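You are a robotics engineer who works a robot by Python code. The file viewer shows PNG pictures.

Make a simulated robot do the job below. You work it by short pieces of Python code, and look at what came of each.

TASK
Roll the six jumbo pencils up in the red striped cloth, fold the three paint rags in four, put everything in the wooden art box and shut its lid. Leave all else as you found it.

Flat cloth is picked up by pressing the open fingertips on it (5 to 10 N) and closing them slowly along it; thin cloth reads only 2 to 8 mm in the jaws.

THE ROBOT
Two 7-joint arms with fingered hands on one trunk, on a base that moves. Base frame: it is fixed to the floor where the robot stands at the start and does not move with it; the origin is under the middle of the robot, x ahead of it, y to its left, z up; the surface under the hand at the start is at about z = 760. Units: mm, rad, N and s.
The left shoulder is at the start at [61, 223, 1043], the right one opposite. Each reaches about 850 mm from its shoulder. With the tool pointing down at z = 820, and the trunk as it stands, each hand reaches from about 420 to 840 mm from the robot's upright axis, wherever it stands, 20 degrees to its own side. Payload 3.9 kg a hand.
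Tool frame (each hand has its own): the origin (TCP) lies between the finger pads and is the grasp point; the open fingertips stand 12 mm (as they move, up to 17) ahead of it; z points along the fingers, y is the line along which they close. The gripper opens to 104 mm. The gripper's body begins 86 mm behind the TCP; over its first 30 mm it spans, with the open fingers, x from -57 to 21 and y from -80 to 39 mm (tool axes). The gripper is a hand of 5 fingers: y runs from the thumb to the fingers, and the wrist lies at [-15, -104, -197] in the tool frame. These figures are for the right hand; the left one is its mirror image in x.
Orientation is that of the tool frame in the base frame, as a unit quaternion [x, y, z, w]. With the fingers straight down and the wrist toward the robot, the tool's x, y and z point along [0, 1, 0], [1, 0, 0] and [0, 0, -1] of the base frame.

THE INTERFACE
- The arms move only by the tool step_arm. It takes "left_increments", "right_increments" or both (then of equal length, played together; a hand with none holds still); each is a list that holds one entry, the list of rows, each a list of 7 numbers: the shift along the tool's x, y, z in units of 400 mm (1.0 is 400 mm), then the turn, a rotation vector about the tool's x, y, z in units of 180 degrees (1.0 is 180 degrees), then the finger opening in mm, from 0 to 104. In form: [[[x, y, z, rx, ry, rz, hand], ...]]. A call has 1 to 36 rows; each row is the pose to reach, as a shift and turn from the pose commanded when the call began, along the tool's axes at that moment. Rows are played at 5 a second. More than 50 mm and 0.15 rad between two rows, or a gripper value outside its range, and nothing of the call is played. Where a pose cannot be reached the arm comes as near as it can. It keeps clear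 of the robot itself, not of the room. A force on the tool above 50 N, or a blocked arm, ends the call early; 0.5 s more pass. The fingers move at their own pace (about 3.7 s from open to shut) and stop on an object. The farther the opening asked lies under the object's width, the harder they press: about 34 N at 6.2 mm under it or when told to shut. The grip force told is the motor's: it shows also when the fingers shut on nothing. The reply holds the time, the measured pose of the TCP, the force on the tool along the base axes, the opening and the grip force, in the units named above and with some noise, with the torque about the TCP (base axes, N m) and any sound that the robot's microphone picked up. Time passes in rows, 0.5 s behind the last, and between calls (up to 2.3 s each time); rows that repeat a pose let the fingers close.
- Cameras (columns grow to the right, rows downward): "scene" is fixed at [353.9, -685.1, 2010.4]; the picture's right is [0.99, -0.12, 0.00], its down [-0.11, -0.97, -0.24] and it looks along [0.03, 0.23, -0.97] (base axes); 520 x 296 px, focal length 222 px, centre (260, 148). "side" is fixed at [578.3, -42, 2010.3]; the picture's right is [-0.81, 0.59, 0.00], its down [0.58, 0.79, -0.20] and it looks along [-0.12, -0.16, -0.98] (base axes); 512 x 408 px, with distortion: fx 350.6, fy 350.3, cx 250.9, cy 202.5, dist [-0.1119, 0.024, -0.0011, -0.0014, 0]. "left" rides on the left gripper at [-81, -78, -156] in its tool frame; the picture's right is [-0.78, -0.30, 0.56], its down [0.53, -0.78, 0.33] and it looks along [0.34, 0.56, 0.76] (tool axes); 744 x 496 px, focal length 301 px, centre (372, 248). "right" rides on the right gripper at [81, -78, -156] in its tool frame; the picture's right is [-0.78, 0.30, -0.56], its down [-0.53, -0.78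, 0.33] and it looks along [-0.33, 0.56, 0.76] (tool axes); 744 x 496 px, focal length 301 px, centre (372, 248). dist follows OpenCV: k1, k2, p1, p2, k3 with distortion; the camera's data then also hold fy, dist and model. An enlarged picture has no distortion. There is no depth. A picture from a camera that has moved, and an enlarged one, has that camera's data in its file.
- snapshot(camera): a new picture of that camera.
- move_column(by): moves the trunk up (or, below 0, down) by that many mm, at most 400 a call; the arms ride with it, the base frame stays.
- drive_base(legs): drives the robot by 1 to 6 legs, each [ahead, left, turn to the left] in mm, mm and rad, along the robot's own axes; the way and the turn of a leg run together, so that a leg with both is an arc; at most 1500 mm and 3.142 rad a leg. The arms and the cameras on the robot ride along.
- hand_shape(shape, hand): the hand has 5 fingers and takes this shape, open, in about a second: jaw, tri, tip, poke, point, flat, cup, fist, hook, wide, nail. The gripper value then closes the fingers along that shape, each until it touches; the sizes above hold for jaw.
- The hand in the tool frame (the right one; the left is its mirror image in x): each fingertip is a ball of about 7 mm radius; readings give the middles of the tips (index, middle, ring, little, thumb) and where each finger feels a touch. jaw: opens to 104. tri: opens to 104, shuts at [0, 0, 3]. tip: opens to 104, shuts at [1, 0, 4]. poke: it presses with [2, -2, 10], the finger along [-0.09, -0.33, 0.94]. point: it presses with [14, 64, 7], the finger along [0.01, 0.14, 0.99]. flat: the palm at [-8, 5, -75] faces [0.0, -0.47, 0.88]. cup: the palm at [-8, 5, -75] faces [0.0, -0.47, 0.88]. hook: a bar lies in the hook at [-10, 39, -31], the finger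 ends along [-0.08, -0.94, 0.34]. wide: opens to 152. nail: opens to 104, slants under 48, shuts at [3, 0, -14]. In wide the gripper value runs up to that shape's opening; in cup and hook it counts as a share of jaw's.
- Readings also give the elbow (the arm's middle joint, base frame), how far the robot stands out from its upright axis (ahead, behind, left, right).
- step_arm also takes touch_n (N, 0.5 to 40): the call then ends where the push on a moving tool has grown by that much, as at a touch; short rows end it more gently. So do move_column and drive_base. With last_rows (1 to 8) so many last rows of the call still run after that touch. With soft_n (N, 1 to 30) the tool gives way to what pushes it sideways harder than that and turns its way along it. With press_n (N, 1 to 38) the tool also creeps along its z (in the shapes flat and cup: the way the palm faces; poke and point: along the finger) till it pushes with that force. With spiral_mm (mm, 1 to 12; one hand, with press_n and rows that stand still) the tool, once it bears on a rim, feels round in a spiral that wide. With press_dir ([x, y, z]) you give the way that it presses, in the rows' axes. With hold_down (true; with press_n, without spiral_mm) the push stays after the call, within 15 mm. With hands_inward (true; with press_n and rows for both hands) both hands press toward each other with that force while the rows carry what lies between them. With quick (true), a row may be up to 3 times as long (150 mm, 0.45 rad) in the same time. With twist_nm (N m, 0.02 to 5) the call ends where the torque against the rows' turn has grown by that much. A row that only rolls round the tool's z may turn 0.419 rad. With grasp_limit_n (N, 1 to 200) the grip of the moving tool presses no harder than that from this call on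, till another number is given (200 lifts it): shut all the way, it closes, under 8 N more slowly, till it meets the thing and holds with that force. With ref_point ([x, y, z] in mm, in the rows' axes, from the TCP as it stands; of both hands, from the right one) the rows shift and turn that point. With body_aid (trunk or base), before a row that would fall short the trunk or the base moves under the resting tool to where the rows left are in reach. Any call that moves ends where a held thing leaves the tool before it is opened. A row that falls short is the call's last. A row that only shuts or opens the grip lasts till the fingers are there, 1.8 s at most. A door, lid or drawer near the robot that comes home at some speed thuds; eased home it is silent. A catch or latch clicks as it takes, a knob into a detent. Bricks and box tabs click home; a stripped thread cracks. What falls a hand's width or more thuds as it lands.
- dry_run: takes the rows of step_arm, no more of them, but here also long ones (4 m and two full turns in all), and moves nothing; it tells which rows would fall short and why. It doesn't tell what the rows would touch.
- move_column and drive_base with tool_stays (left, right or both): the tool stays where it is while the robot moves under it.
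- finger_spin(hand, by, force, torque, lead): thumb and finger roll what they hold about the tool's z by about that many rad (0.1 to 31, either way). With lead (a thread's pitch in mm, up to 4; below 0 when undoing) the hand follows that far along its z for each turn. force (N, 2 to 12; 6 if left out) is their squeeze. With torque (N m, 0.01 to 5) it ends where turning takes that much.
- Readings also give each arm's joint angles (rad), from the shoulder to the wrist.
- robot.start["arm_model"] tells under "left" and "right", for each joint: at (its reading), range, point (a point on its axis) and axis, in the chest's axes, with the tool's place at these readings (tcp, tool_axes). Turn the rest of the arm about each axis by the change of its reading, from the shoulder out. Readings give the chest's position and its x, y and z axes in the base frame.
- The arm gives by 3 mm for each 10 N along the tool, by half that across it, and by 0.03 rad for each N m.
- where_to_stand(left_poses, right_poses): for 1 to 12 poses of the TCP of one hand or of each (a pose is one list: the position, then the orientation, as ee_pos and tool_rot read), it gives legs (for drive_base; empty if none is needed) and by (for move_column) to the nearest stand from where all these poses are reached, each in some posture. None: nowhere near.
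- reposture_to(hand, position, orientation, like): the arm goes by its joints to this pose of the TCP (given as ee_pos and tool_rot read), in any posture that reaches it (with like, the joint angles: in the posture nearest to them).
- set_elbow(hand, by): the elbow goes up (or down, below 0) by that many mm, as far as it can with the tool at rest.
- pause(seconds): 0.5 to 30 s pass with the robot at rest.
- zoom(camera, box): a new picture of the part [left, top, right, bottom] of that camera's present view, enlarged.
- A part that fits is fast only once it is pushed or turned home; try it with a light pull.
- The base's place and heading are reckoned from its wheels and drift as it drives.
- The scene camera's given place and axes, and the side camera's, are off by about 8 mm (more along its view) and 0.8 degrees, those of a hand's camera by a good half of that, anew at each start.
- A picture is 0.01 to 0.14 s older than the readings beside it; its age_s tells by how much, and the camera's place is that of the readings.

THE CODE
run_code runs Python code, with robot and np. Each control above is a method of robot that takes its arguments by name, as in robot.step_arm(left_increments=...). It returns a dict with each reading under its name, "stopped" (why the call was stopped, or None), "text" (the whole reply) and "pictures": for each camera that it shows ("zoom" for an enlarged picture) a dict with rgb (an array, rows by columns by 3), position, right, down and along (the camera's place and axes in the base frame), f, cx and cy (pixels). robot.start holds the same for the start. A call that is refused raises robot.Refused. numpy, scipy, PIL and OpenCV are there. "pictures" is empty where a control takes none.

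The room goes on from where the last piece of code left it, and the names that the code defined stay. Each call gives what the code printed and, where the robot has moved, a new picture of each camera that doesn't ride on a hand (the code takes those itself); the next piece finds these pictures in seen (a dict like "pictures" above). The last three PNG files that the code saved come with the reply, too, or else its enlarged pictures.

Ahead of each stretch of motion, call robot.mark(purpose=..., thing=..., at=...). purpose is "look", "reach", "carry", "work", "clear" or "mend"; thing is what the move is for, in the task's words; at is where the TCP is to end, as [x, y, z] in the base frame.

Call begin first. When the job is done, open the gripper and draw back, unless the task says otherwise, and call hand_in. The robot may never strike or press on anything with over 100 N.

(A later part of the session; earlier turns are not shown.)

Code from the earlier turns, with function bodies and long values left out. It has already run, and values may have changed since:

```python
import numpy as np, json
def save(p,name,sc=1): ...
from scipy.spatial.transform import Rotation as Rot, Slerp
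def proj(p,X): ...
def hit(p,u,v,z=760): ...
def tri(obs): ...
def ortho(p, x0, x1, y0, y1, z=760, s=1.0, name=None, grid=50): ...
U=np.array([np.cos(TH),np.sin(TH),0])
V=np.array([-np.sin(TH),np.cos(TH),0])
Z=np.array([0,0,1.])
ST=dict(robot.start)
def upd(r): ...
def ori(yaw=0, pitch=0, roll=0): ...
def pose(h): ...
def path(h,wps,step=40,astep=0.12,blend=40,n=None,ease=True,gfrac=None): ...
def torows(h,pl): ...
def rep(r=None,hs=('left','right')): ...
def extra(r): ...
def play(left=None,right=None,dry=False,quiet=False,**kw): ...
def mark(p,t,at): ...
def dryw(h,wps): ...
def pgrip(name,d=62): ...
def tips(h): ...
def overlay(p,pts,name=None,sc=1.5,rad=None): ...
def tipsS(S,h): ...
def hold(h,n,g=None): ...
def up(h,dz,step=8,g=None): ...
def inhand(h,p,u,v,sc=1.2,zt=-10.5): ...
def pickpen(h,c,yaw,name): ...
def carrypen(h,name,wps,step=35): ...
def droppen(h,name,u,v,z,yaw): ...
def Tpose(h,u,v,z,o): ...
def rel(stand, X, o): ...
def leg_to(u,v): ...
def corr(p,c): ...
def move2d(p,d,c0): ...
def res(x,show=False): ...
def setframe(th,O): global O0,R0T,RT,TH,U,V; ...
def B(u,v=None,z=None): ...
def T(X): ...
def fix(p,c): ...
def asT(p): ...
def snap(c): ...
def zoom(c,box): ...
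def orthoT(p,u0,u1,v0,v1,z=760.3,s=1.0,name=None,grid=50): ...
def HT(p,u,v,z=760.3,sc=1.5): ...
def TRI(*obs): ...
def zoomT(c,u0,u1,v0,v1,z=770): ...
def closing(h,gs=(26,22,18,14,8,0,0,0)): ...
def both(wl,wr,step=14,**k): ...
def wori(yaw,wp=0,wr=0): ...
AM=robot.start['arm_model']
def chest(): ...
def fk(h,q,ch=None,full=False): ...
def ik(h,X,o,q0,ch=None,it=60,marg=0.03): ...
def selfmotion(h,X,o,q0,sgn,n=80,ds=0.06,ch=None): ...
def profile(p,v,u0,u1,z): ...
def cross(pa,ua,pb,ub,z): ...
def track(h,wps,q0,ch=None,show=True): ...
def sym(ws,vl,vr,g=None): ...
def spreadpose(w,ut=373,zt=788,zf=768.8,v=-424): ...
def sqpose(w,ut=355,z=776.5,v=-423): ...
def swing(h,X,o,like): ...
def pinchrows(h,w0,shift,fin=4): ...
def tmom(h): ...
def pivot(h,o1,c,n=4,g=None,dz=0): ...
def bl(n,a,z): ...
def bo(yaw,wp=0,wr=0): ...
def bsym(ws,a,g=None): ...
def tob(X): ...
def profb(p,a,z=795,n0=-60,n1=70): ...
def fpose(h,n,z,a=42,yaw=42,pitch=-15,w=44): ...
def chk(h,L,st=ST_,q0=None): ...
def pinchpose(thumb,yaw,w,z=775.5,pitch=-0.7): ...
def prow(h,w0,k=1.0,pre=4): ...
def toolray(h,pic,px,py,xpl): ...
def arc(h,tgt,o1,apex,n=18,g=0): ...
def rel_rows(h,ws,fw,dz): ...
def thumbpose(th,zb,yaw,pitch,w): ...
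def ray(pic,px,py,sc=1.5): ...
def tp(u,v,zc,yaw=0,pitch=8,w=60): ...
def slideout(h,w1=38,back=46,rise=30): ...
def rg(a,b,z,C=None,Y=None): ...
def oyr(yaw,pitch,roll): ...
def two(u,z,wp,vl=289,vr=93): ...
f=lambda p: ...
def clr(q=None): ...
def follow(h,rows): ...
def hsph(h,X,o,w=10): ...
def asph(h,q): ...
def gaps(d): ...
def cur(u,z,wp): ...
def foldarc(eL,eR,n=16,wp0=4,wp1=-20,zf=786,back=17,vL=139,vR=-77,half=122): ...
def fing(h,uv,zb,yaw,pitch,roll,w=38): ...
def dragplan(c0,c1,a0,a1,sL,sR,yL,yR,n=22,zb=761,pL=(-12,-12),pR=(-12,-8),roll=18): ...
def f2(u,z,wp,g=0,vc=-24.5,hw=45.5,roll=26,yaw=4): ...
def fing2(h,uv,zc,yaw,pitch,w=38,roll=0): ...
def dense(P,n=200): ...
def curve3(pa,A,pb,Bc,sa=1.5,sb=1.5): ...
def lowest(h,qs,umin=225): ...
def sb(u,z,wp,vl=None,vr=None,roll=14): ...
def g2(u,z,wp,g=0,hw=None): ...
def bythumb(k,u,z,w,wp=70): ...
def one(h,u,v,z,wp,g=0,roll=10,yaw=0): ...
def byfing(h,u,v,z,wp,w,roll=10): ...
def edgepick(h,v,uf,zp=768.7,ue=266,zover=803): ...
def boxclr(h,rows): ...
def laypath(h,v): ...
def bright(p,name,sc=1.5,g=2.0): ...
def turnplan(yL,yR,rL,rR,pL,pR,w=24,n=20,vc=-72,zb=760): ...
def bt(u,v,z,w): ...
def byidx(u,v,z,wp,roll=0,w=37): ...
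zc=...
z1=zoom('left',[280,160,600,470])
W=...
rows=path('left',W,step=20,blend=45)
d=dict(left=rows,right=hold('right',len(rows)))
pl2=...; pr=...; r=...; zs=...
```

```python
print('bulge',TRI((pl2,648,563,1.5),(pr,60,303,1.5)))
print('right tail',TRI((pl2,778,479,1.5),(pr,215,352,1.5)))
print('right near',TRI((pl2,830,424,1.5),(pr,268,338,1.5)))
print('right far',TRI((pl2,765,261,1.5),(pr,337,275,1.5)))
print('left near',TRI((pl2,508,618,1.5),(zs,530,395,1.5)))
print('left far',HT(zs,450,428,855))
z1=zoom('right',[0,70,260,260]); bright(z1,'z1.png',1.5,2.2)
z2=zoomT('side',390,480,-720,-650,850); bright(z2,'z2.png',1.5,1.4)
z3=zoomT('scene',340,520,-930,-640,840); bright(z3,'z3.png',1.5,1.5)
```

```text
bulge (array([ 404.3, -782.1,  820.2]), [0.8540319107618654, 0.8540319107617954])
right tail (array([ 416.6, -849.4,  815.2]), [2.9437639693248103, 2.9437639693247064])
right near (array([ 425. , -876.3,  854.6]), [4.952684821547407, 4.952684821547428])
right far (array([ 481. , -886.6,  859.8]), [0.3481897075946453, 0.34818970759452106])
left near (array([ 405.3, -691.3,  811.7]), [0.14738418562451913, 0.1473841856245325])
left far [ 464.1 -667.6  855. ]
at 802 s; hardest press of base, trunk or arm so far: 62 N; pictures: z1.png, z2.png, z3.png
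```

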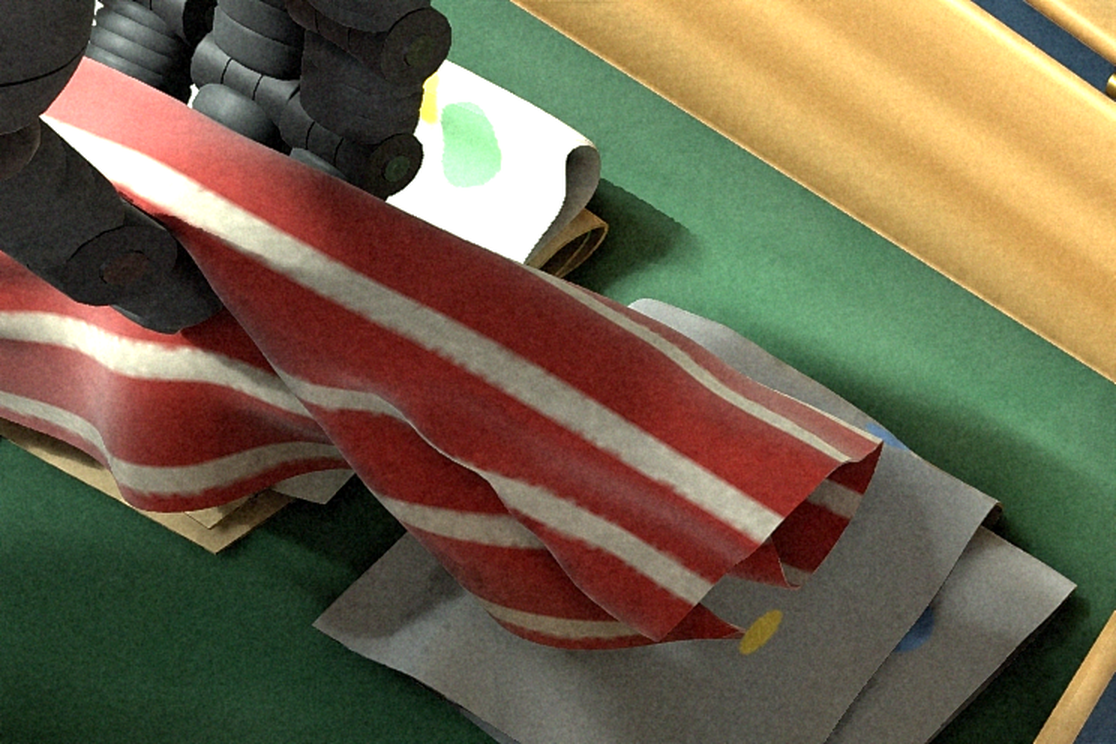

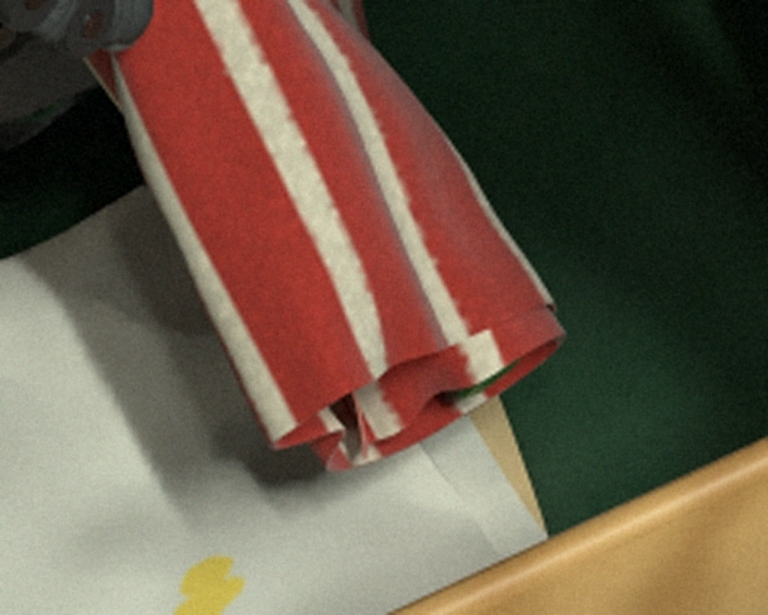

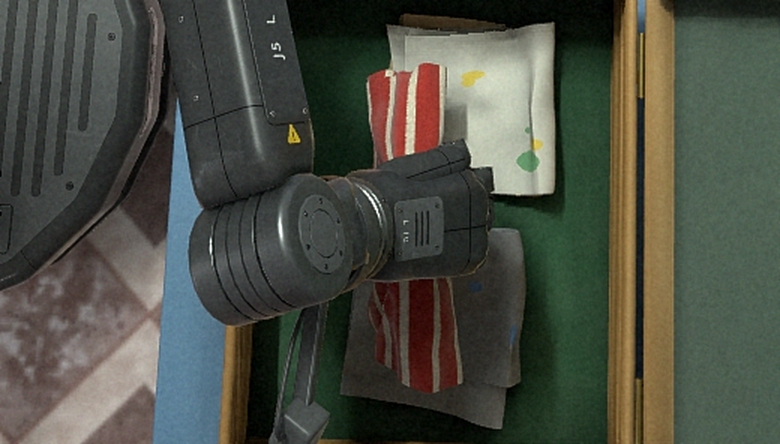

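```python
vR=-784
W=[(B(436,vR,846),ori(2,6,0),0),(B(428,vR,822),ori(2,10,0),0),(B(403,vR,811),ori(2,1,0),0),(B(385,vR,801),ori(2,-11,0),0)]
rows=path('left',W,step=7,astep=0.06,blend=10)
def thumbclr(X,o):
    pts=[X+o.apply([0,y,z]) for y,z in[(-56,-55),(-56,-75),(-56,-95),(-80,-116)]]
    return round(min(np.hypot(max(0,T(P)[0]-331),max(0,T(P)[2]-868)) for P in pts))
print(len(rows),[thumbclr(X,o) for X,o,_ in rows])
r=play(left=rows,dry=True)
if 'every row' in r['text']:
    mark('carry','pencils rolled in the red striped cloth',W[-1][0])
    r=play(left=rows)
    pl2=snap('left'); bright(pl2,'l.png',1.5,1.8)
    z1=zoom('right',[0,130,260,380]); bright(z1,'z1.png',1.5,2.2)
    zs=zoomT('side',320,520,-930,-640,800); bright(zs,'zs.png',1.5,1.4)
```

```text
17 [89, 79, 69, 58, 50, 43, 38, 33, 29, 26, 21, 17, 14, 13, 11, 10, 10]
DRY every row is in reach
left fingertips at the last pose, as now bent (base frame): [[280.0, -837.0, 795.0], [282.0, -820.0, 795.0], [289.0, -803.0, 798.0], [285.0, -788.0, 811.0], [254.0, -828.0, 802.0]]
  | left joints allow a turn about the tool's z of: [2.618, -1.571] / hardest press of base, trunk or arm so far: 62 N / stops so far: 1
left T [ 384.2 -783.9  802.4] F [ 1.3 -0.1  1.4] w 14.9 gf 5.3 q [1.59, 0.15, -1.47, 1.61, 0.97, -1.61, 1.45]
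at 808 s; hardest press of base, trunk or arm so far: 62 N; pictures: scene, side, l.png, z1.png, zs.png
```

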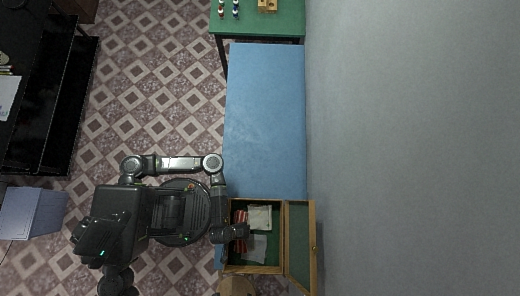

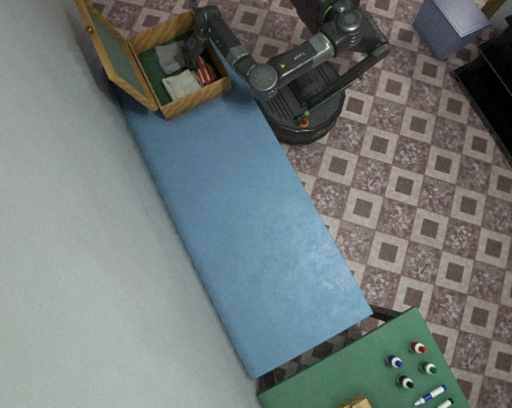

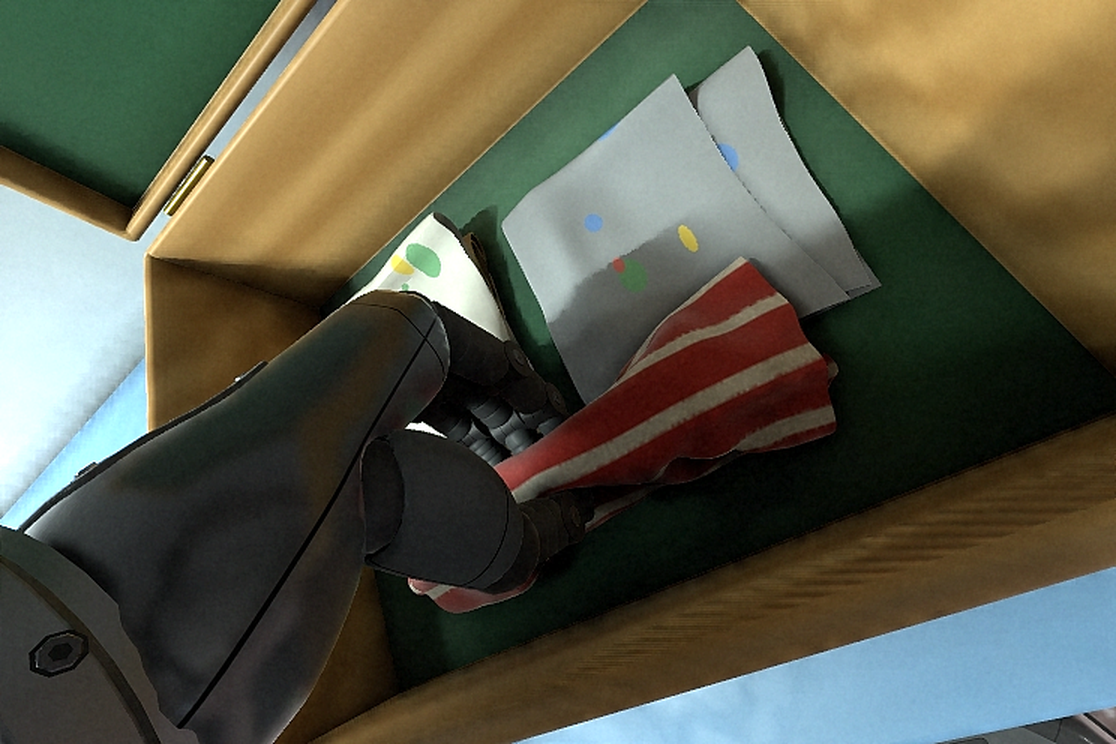

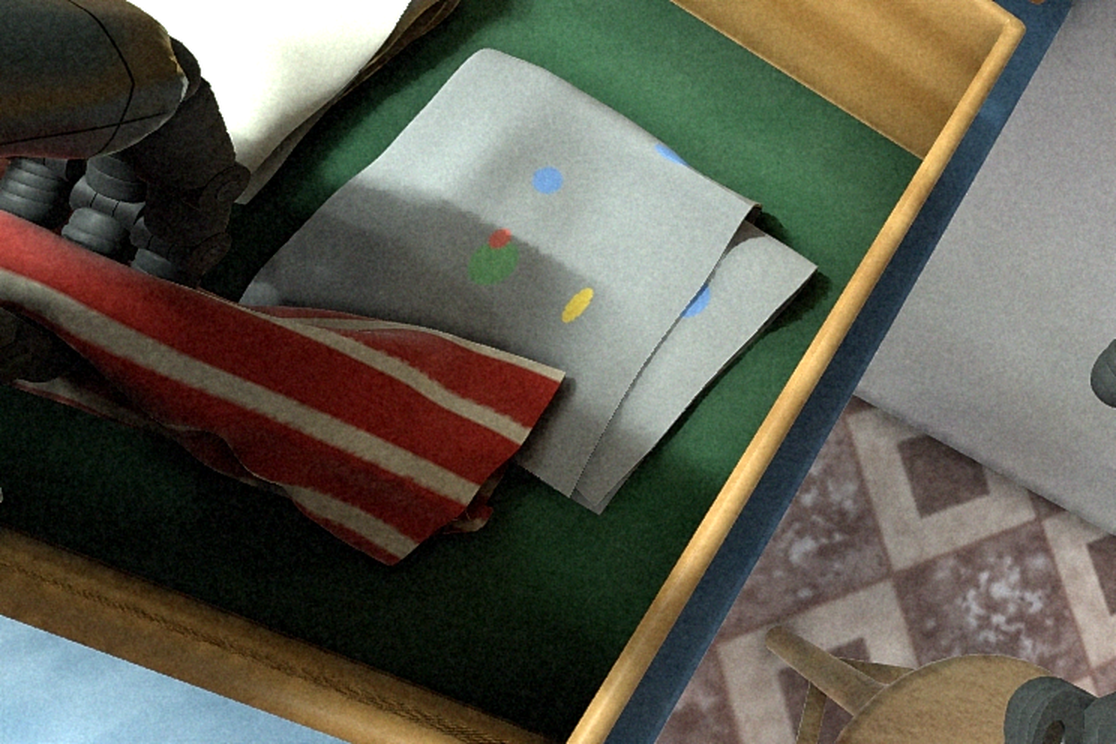

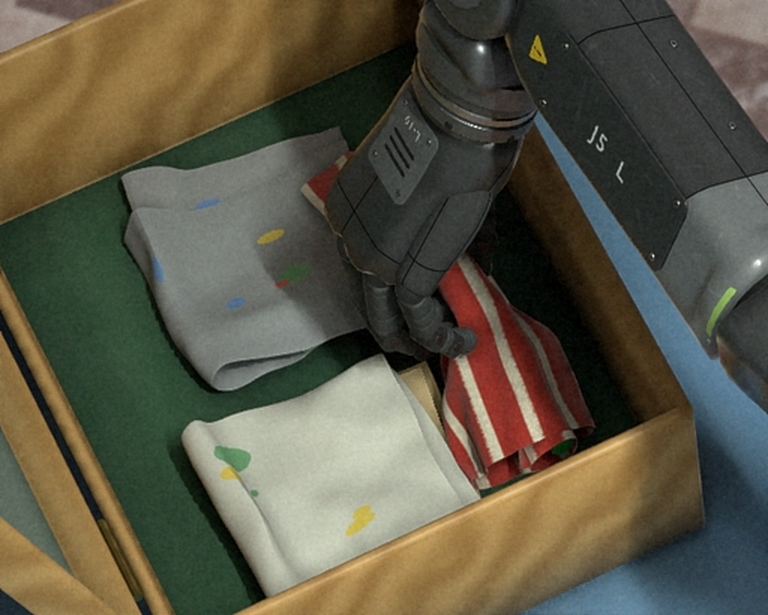

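```python
z2=zoomT('side',340,425,-720,-650,790); bright(z2,'z2.png',1.5,1.8)
z3=zoomT('scene',320,450,-760,-640,790); bright(z3,'z3.png',1.5,2.0)
z4=zoom('left',[250,340,420,430]); bright(z4,'z4.png',1.5,2.5)
```

```text
at 811 s; hardest press of base, trunk or arm so far: 62 N; pictures: z2.png, z3.png, z4.png
```

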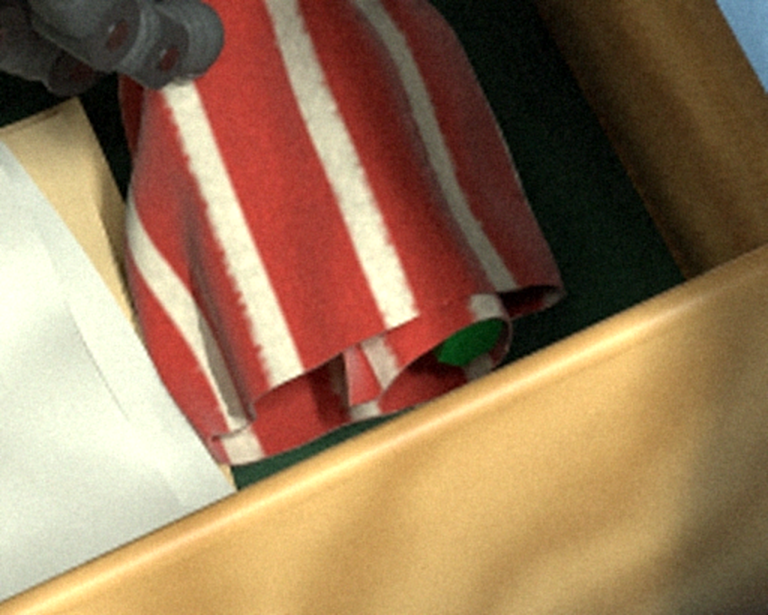

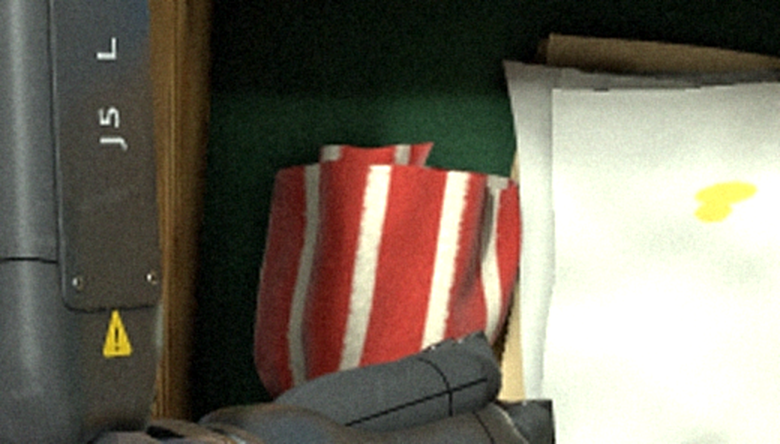

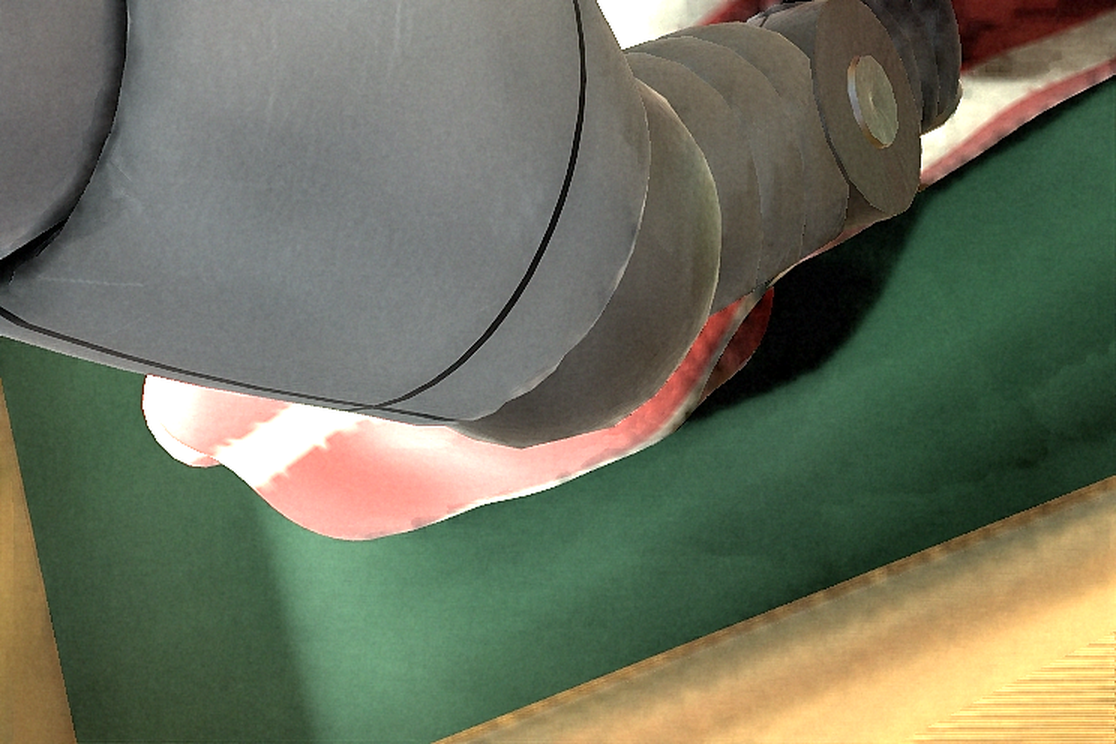

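```python
p,o=pose('left')
ws=[20,25.5,31,36.5,42,47,50,52,52,52]; fw=[1,2,3.5,5,6.5,8,10,12,15,18]; dz=[0,0,1,2,3,6,13,26,44,62]
rows=[(p+U*f+Z*z,o,w) for w,f,z in zip(ws,fw,dz)]
print([thumbclr(X,o) for X,o,_ in rows])
r=play(left=rows,dry=True)
if 'every row' in r['text']:
    mark('clear','pencils rolled in the red striped cloth',rows[-1][0])
    r=play(left=rows)
    pl2=snap('left'); bright(pl2,'l.png',1.5,1.8)
    z1=zoom('right',[0,130,260,380]); bright(z1,'z1.png',1.5,2.2)
    zs=zoomT('side',320,520,-930,-640,800); bright(zs,'zs.png',1.5,1.4)
```

```text
[10, 11, 13, 14, 16, 18, 23, 33, 49, 67]
DRY every row is in reach
left fingertips at the last pose, as now bent (base frame): [[298.0, -839.0, 857.0], [299.0, -822.0, 858.0], [306.0, -806.0, 860.0], [302.0, -790.0, 873.0], [272.0, -830.0, 864.0]]
  | left joints allow a turn about the tool's z of: [2.443, -1.396] / hardest press of base, trunk or arm so far: 62 N / stops so far: 1
left T [ 402.  -782.7  863.3] F [ 0.5 -0.1 -0.7] w 50.6 gf 0.0 q [1.69, 0.13, -1.4, 1.54, 1.06, -1.66, 1.37]
at 814 s; hardest press of base, trunk or arm so far: 62 N; pictures: scene, side, l.png, z1.png, zs.png
```

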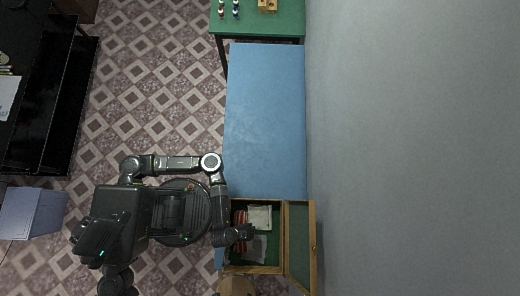

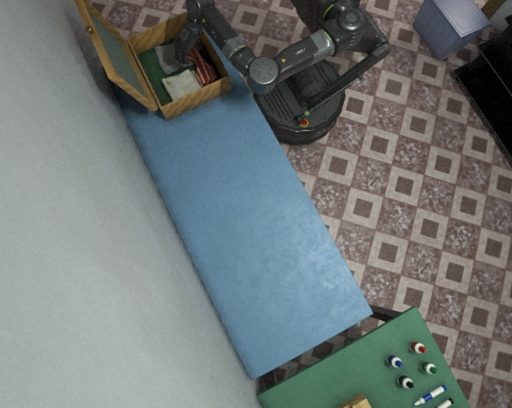

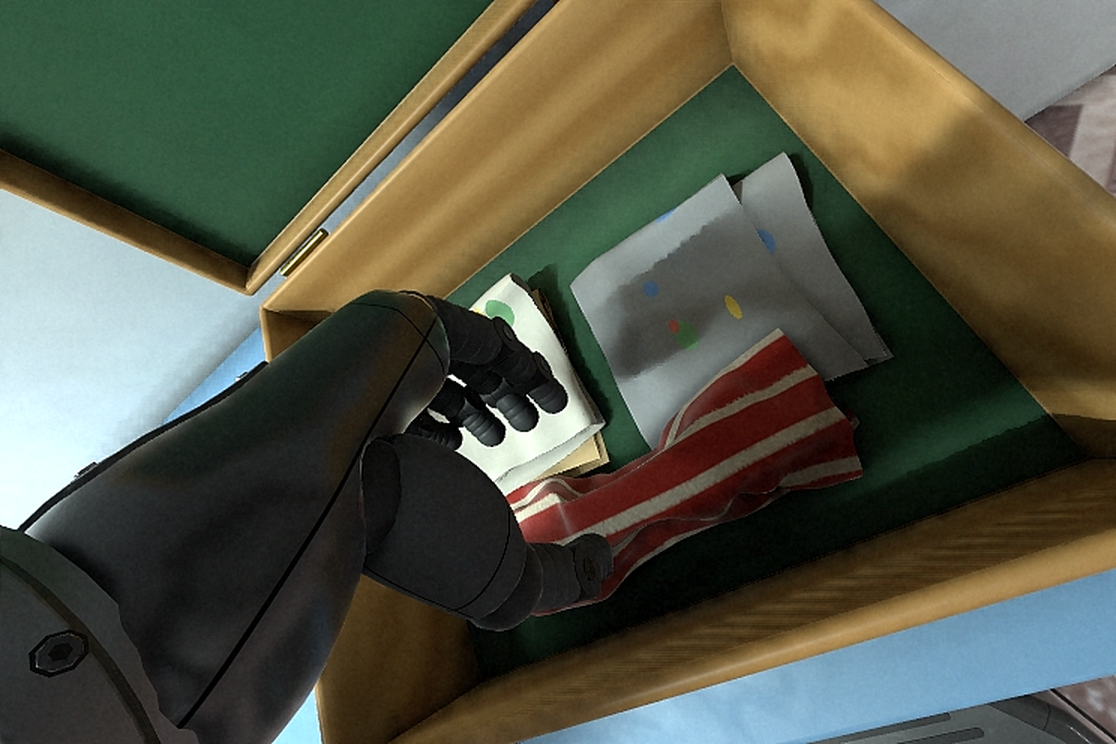

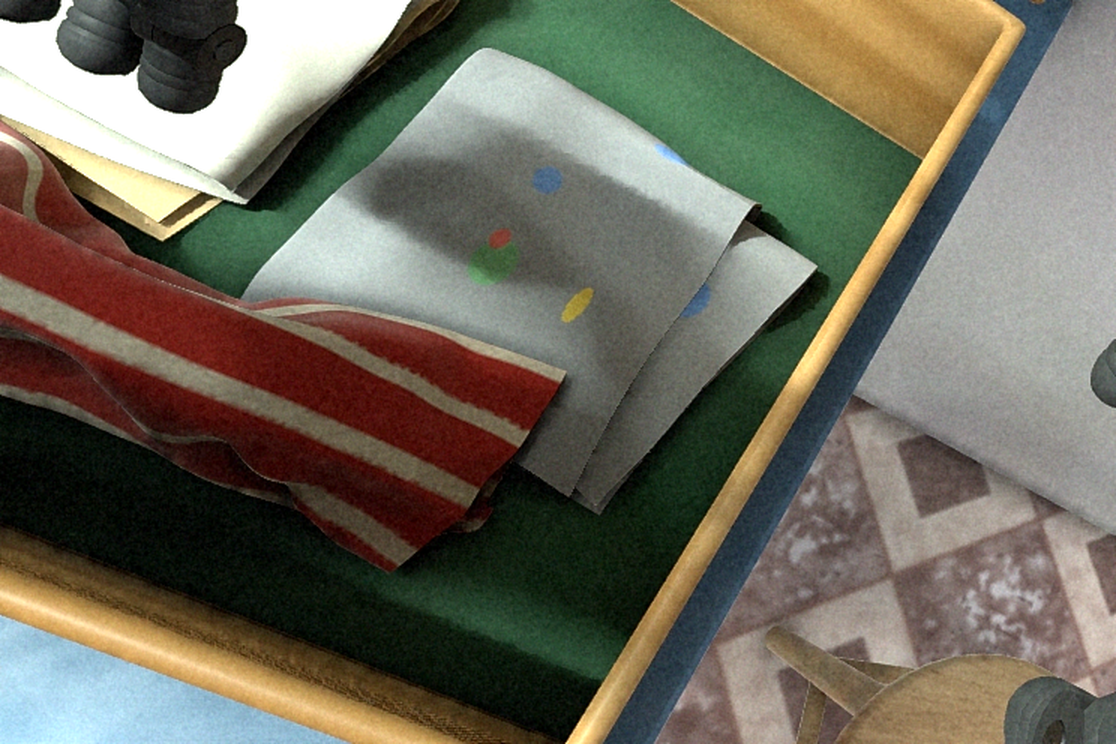

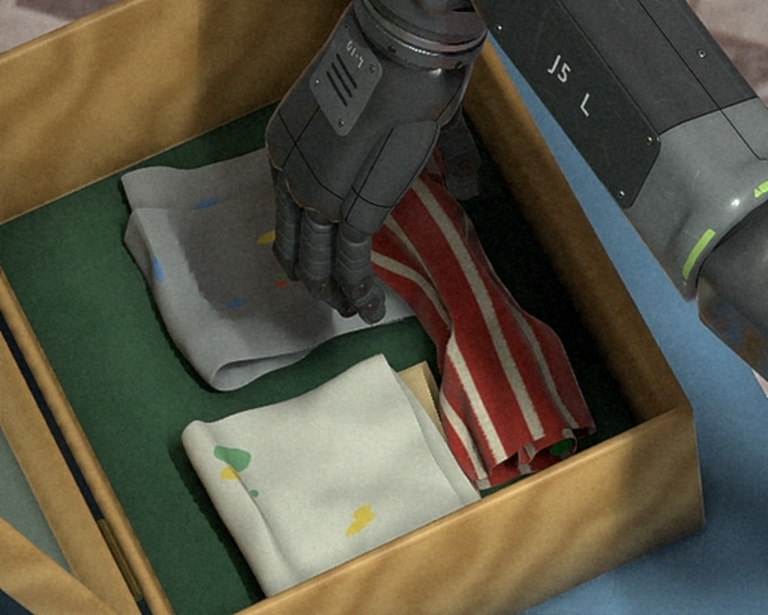

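```python
zA=zoom('side',[60,0,170,120]); bright(zA,'zA.png',1.5,1.3)
zB=zoom('scene',[270,190,335,296]); bright(zB,'zB.png',1.5,1.4)
pr=snap('right'); bright(pr,'r.png',1.5,1.3)
```

```text
at 814 s; hardest press of base, trunk or arm so far: 62 N; pictures: zA.png, zB.png, r.png
```

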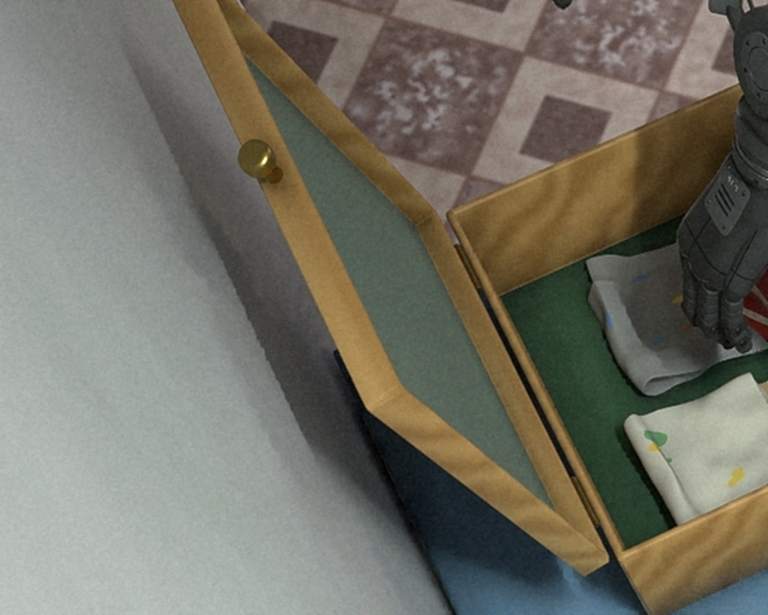

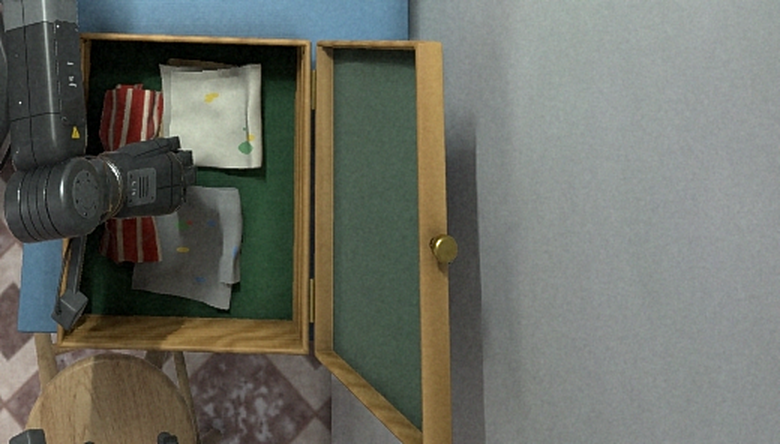

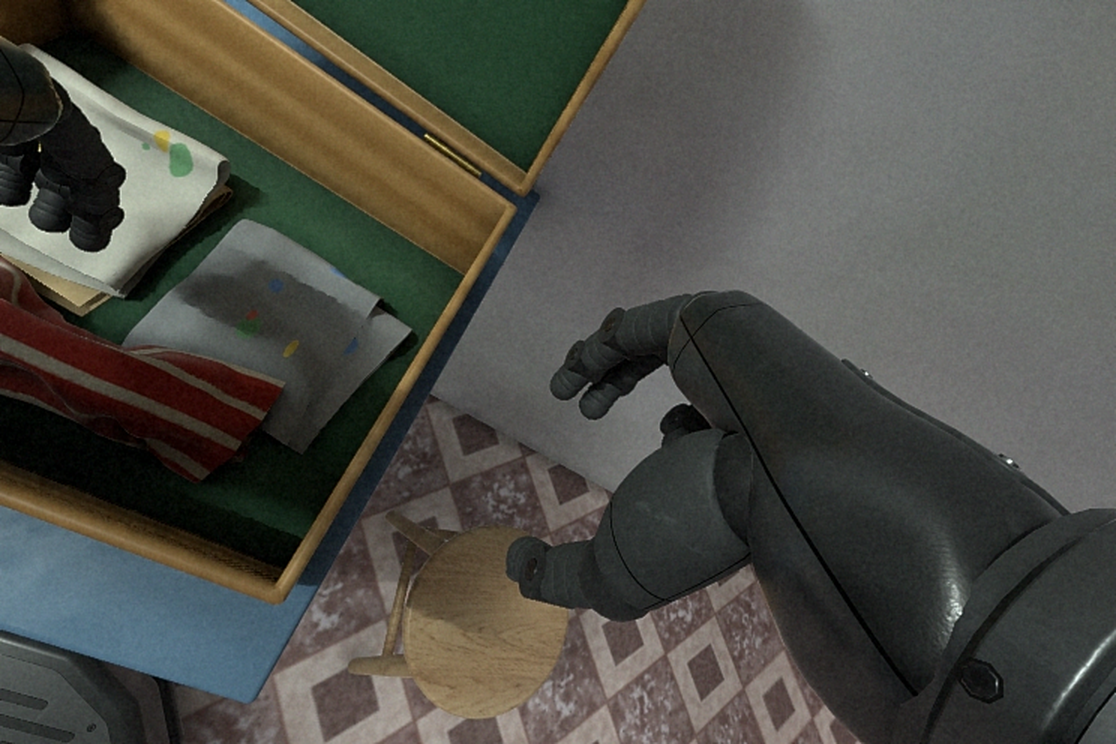

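```python
for n,a,b in [('knob top',(256,159),(445,248)),('knob base',(272,174),(436,243)),('lid top-left inner',(404,391),(415,43)),('lid top-left outer',(369,411),(442,43)),('lid bottom-left inner',(607,560),(317,43)),('box FL',(622,556),(310,40)),('box FR',(448,214),(310,353)),('hinge L',(585,501),(314,90)),('hinge R',(469,267),(312,300))]:
    print(n,TRI((zA,*a,1.5),(zB,*b,1.5)))
print('hinge R hand cams',TRI((pr,453,156,1.5),(zA,469,267,1.5)))
print('lid right edge',[HT(pr,x,y,z) for x,y,z in[(525,195,878)]])
def onv(p,x,y,v,sc=1.5):
    a=HT(p,x,y,800,sc); b=HT(p,x,y,900,sc); t=(v-a[1])/(b[1]-a[1]); return a+t*(b-a)
print('box FR',HT(pr,516,207,867),'NR',HT(pr,283,602,867))
print(AM['right']['range'])
```

```text
knob top (array([ 675.7, -790.6, 1156.7]), [0.933436352206488, 0.9334363522064671])
knob base (array([ 672.1, -789.5, 1143. ]), [1.4625850651767374, 1.4625850651767123])
lid top-left inner (array([ 660.1, -622.1, 1136.2]), [0.8722730225090747, 0.872273022509339])
lid top-left outer (array([ 684.6, -621.5, 1134.2]), [0.2389414441084428, 0.2389414441083849])
lid bottom-left inner (array([ 605.1, -622.6,  868.8]), [1.0649097076318579, 1.0649097076318663])
box FL (array([ 595. , -619.1,  871.4]), [0.403996596306007, 0.4039965963062846])
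box FR (array([ 594. , -956.5,  866.7]), [0.5454694410822479, 0.5454694410820897])
hinge L (array([ 600.5, -676.4,  867.2]), [0.11877847447148826, 0.11877847447155408])
hinge R (array([ 597.3, -902.3,  869.1]), [0.559035871741715, 0.5590358717416711])
hinge R hand cams (array([ 598.1, -899.5,  873.5]), [0.5479292229741689, 0.5479292229741453])
lid right edge [array([ 604.1, -954.8,  878. ])]
box FR [ 600.  -953.8  867. ] NR [ 322.7 -956.   867. ]
[[-1.15192, 2.96706], [-0.40143, 2.56563], [-2.56563, 2.56563], [0.03491, 2.51327], [-2.86234, 2.86234], [-2.00713, 2.00713], [-3.00197, 3.00197]]
at 814 s; hardest press of base, trunk or arm so far: 62 N; pictures: none, as the robot has not moved
```

```python
HU,HZ=599.,869.; KV=-789.5; RK=294.; A0=75.0; AOPEN=102.9
def knob(s,R=None,dv=0):  # s: degrees already closed
    a=np.radians(A0+s); R=RK if R is None else R
    return B(HU+R*np.cos(a),KV+dv,HZ+R*np.sin(a))
def lidpose(h,s,dwp=0,roll=0,yaw=0,g=0,R=None):
    sg=1 if h=='right' else -1
    o=Rot.from_rotvec(-V*np.radians(-12.9+s+dwp))*oyr(sg*yaw,0,sg*roll)
    return (knob(s,R),o,g)
for h in('right','left'):
  for dwp,roll,yaw in[(0,0,0),(15,0,0),(15,15,0),(25,0,0),(15,0,25),(15,0,-25)]:
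    P=[list(lidpose(h,s,dwp,roll,yaw)[0])+list(lidpose(h,s,dwp,roll,yaw)[1].as_quat()) for s in np.linspace(0,AOPEN,7)]
    r=robot.where_to_stand(**{h+'_poses':[[float(x) for x in p] for p in P]})
    print(h,dwp,roll,yaw,r['text'][:200])
print(T(fk('right',ST['right_joint angles'],full=True)[2]))
```

```text
right 0 0 0 legs: [[375.0, 375.0, 0.0]]
by: 100.0
right 15 0 0 legs: [[300.0, 375.0, 0.0]]
by: 0.0
right 15 15 0 legs: [[225.0, 300.0, 0.0], [0.0, 0.0, 0.262]]
by: 0.0
right 25 0 0 legs: [[75.0, 75.0, 0.0]]
by: 100.0
right 15 0 25 legs: [[300.0, 300.0, 0.0], [0.0, 0.0, 0.262]]
by: 0.0
right 15 0 -25 legs: [[75.0, 0.0, 0.0], [0.0, 0.0, 0.262]]
by: 100.0
left 0 0 0 legs: [[150.0, 0.0, 0.0], [0.0, 0.0, -0.524]]
by: 200.0
left 15 0 0 legs: [[150.0, 0.0, 0.0], [0.0, 0.0, -0.524]]
by: 100.0
left 15 15 0 legs: [[150.0, 75.0, 0.0], [0.0, 0.0, -0.524]]
by: 100.0
left 25 0 0 legs: [[150.0, 0.0, 0.0], [0.0, 0.0, -0.524]]
by: 100.0
left 15 0 25 legs: [[150.0, 75.0, 0.0], [0.0, 0.0, -0.524]]
by: 100.0
left 15 0 -25 legs: [[150.0, 0.0, 0.0], [0.0, 0.0, -0.524]]
by: 100.0
[[  -62.3  -877.2  1045.6]
 [  -62.4  -946.7  1045.6]
 [  -15.3 -1032.9  1040.4]
 [  110.4 -1225.6  1036.5]
 [  187.4 -1179.7  1078.2]
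 [  322.5 -1050.9  1164.4]
 [  351.6 -1046.9  1117.9]]
at 814 s; hardest press of base, trunk or arm so far: 62 N; pictures: scene, side
```

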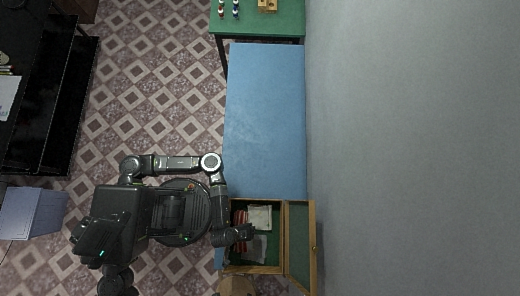

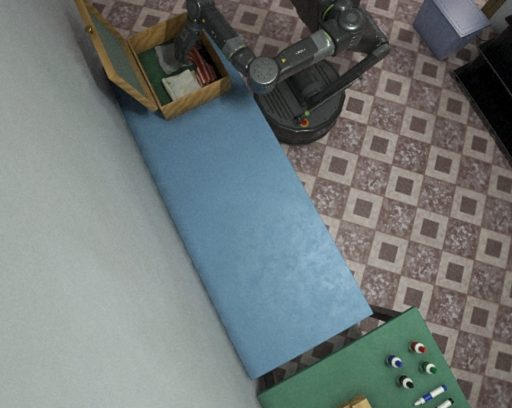

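```python
WL=[one('left',400,-770,925,-8,52,0),one('left',350,-620,945,-2,52,4),one('left',300,-500,935,0,52,6)]
WR=[one('right',430,-1020,1020,5,58,4),one('right',490,-950,1120,30,56,0)]
d=both(WL,WR,step=24,blend=40)
print(len(d['left']),gaps(d),boxclr('left',d['left']),boxclr('right',d['right']))
r=play(**d,dry=True)
if 'every row' in r['text'] and min(gaps(d))>20:
    mark('clear','pencils rolled in the red striped cloth',WL[-1][0])
    r=play(**d)
    pr=snap('right'); bright(pr,'r.png',1.5,1.3)
    pl=snap('left'); bright(pl,'l.png',1.5,1.3)
    zs=zoomT('side',320,600,-960,-620,800); bright(zs,'zs.png',1.5,1.4)
```

```text
17 [75, 70, 72, 83, 101, 120, 138, 155, 171, 188, 205, 222, 239, 257, 275, 288, 295] [31, 41, 53, 59, 60, 60, 61, 62, 56, 55, 57, 63, 72, 85, 100, 113, 119] [94, 106, 118, 129, 140, 146, 144, 141, 138, 136, 133, 131, 130, 128, 127, 126, 125]
DRY every row is in reach
left fingertips at the last pose, as now bent (base frame): [[257.0, -548.0, 930.0], [259.0, -531.0, 929.0], [263.0, -514.0, 931.0], [266.0, -499.0, 941.0], [191.0, -532.0, 930.0]]
right fingertips at the last pose, as now bent (base frame): [[383.0, -1005.0, 1136.0], [380.0, -1022.0, 1136.0], [311.0, -1028.0, 1165.0], [305.0, -1038.0, 1170.0], [317.0, -1004.0, 1099.0]]
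  | left joints allow a turn about the tool's z of: [4.014, -2.269] / right joints allow a turn about the tool's z of: [2.443, -3.316] / hardest press of base, trunk or arm so far: 62 N / stops so far: 1
left T [ 299.8 -499.8  933.5] F [-0.3 -0.4 -0.5] w 50.6 gf 0.0 q [1.62, 1.2, -1.08, 2.38, 1.26, -1.52, 1.17]
right T [ 489.7 -949.1 1121. ] F [ 0.7 -1.6  0.2] w 56.3 gf 0.0 q [1.83, 0.84, -1.02, 1.85, 0.84, -1.42, 0.87]
at 819 s; hardest press of base, trunk or arm so far: 62 N; pictures: scene, side, r.png, l.png, zs.png
```

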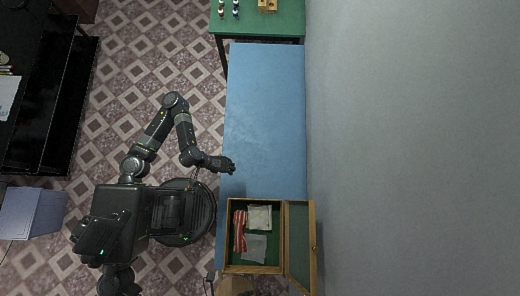

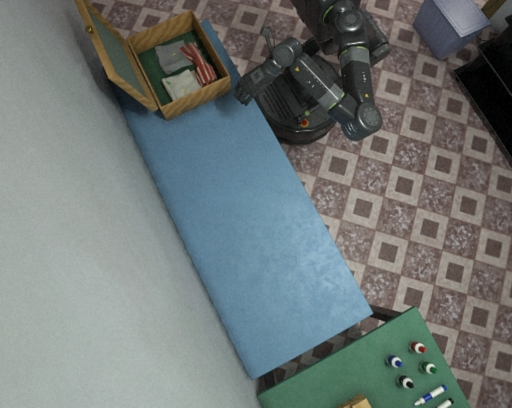

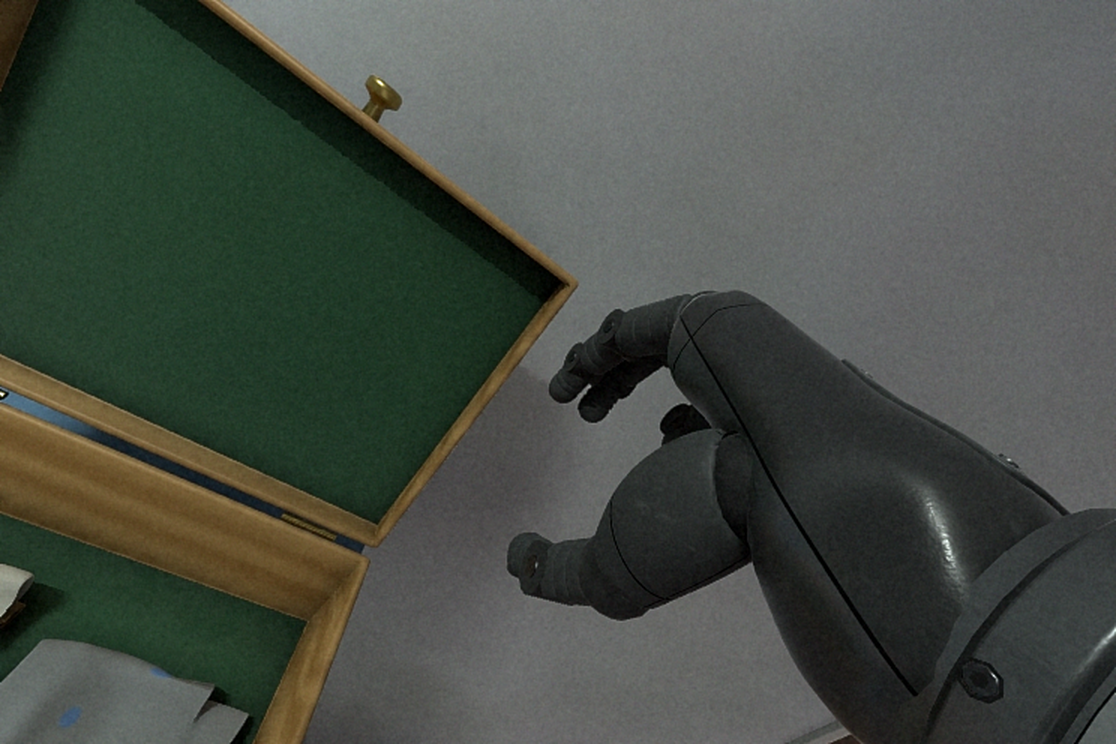

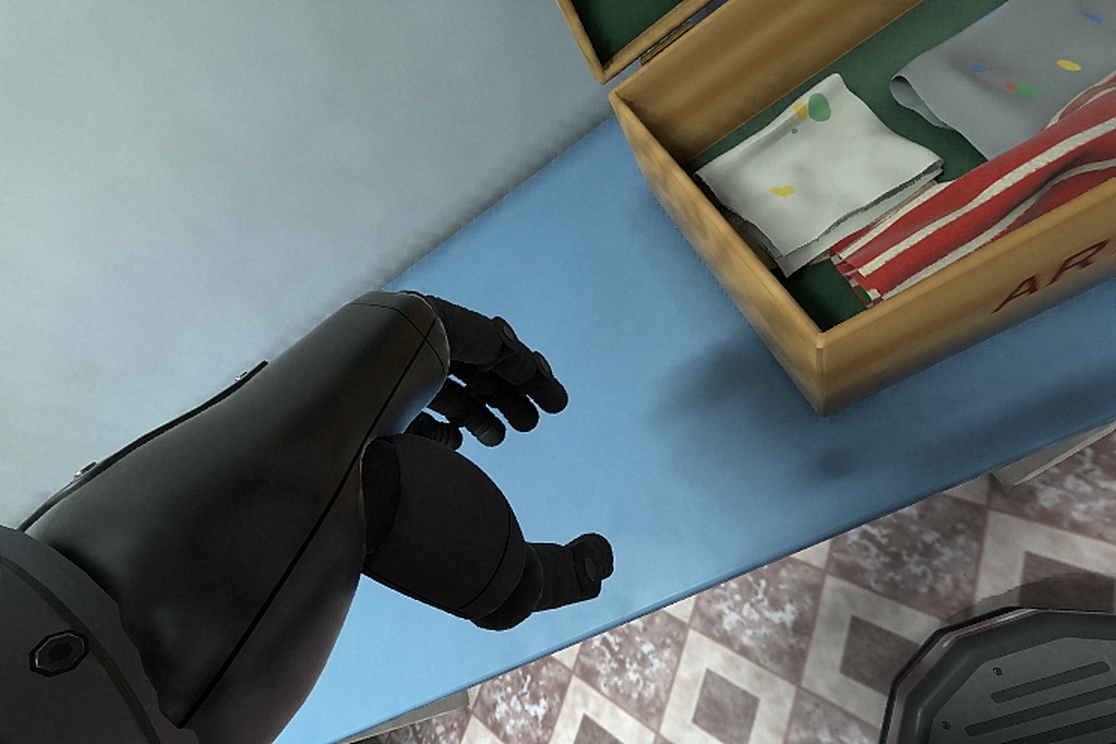

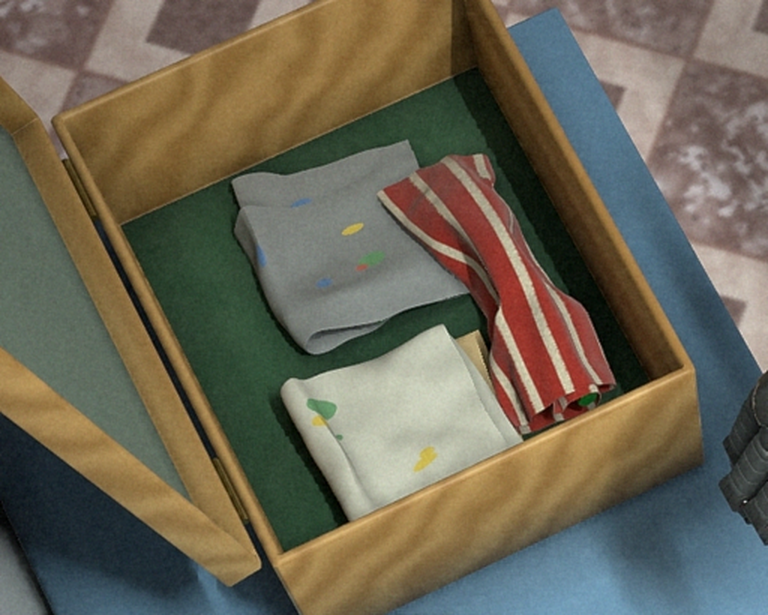

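```python
z1=zoom('left',[530,30,744,220]); bright(z1,'z1.png',1.5,1.5)
z2=zoomT('scene',320,560,-950,-630,785); bright(z2,'z2.png',1.8,1.6)
z3=zoomT('side',335,430,-900,-660,790); bright(z3,'z3.png',1.8,1.6)
```

```text
at 819 s; hardest press of base, trunk or arm so far: 62 N; pictures: z1.png, z2.png, z3.png
```

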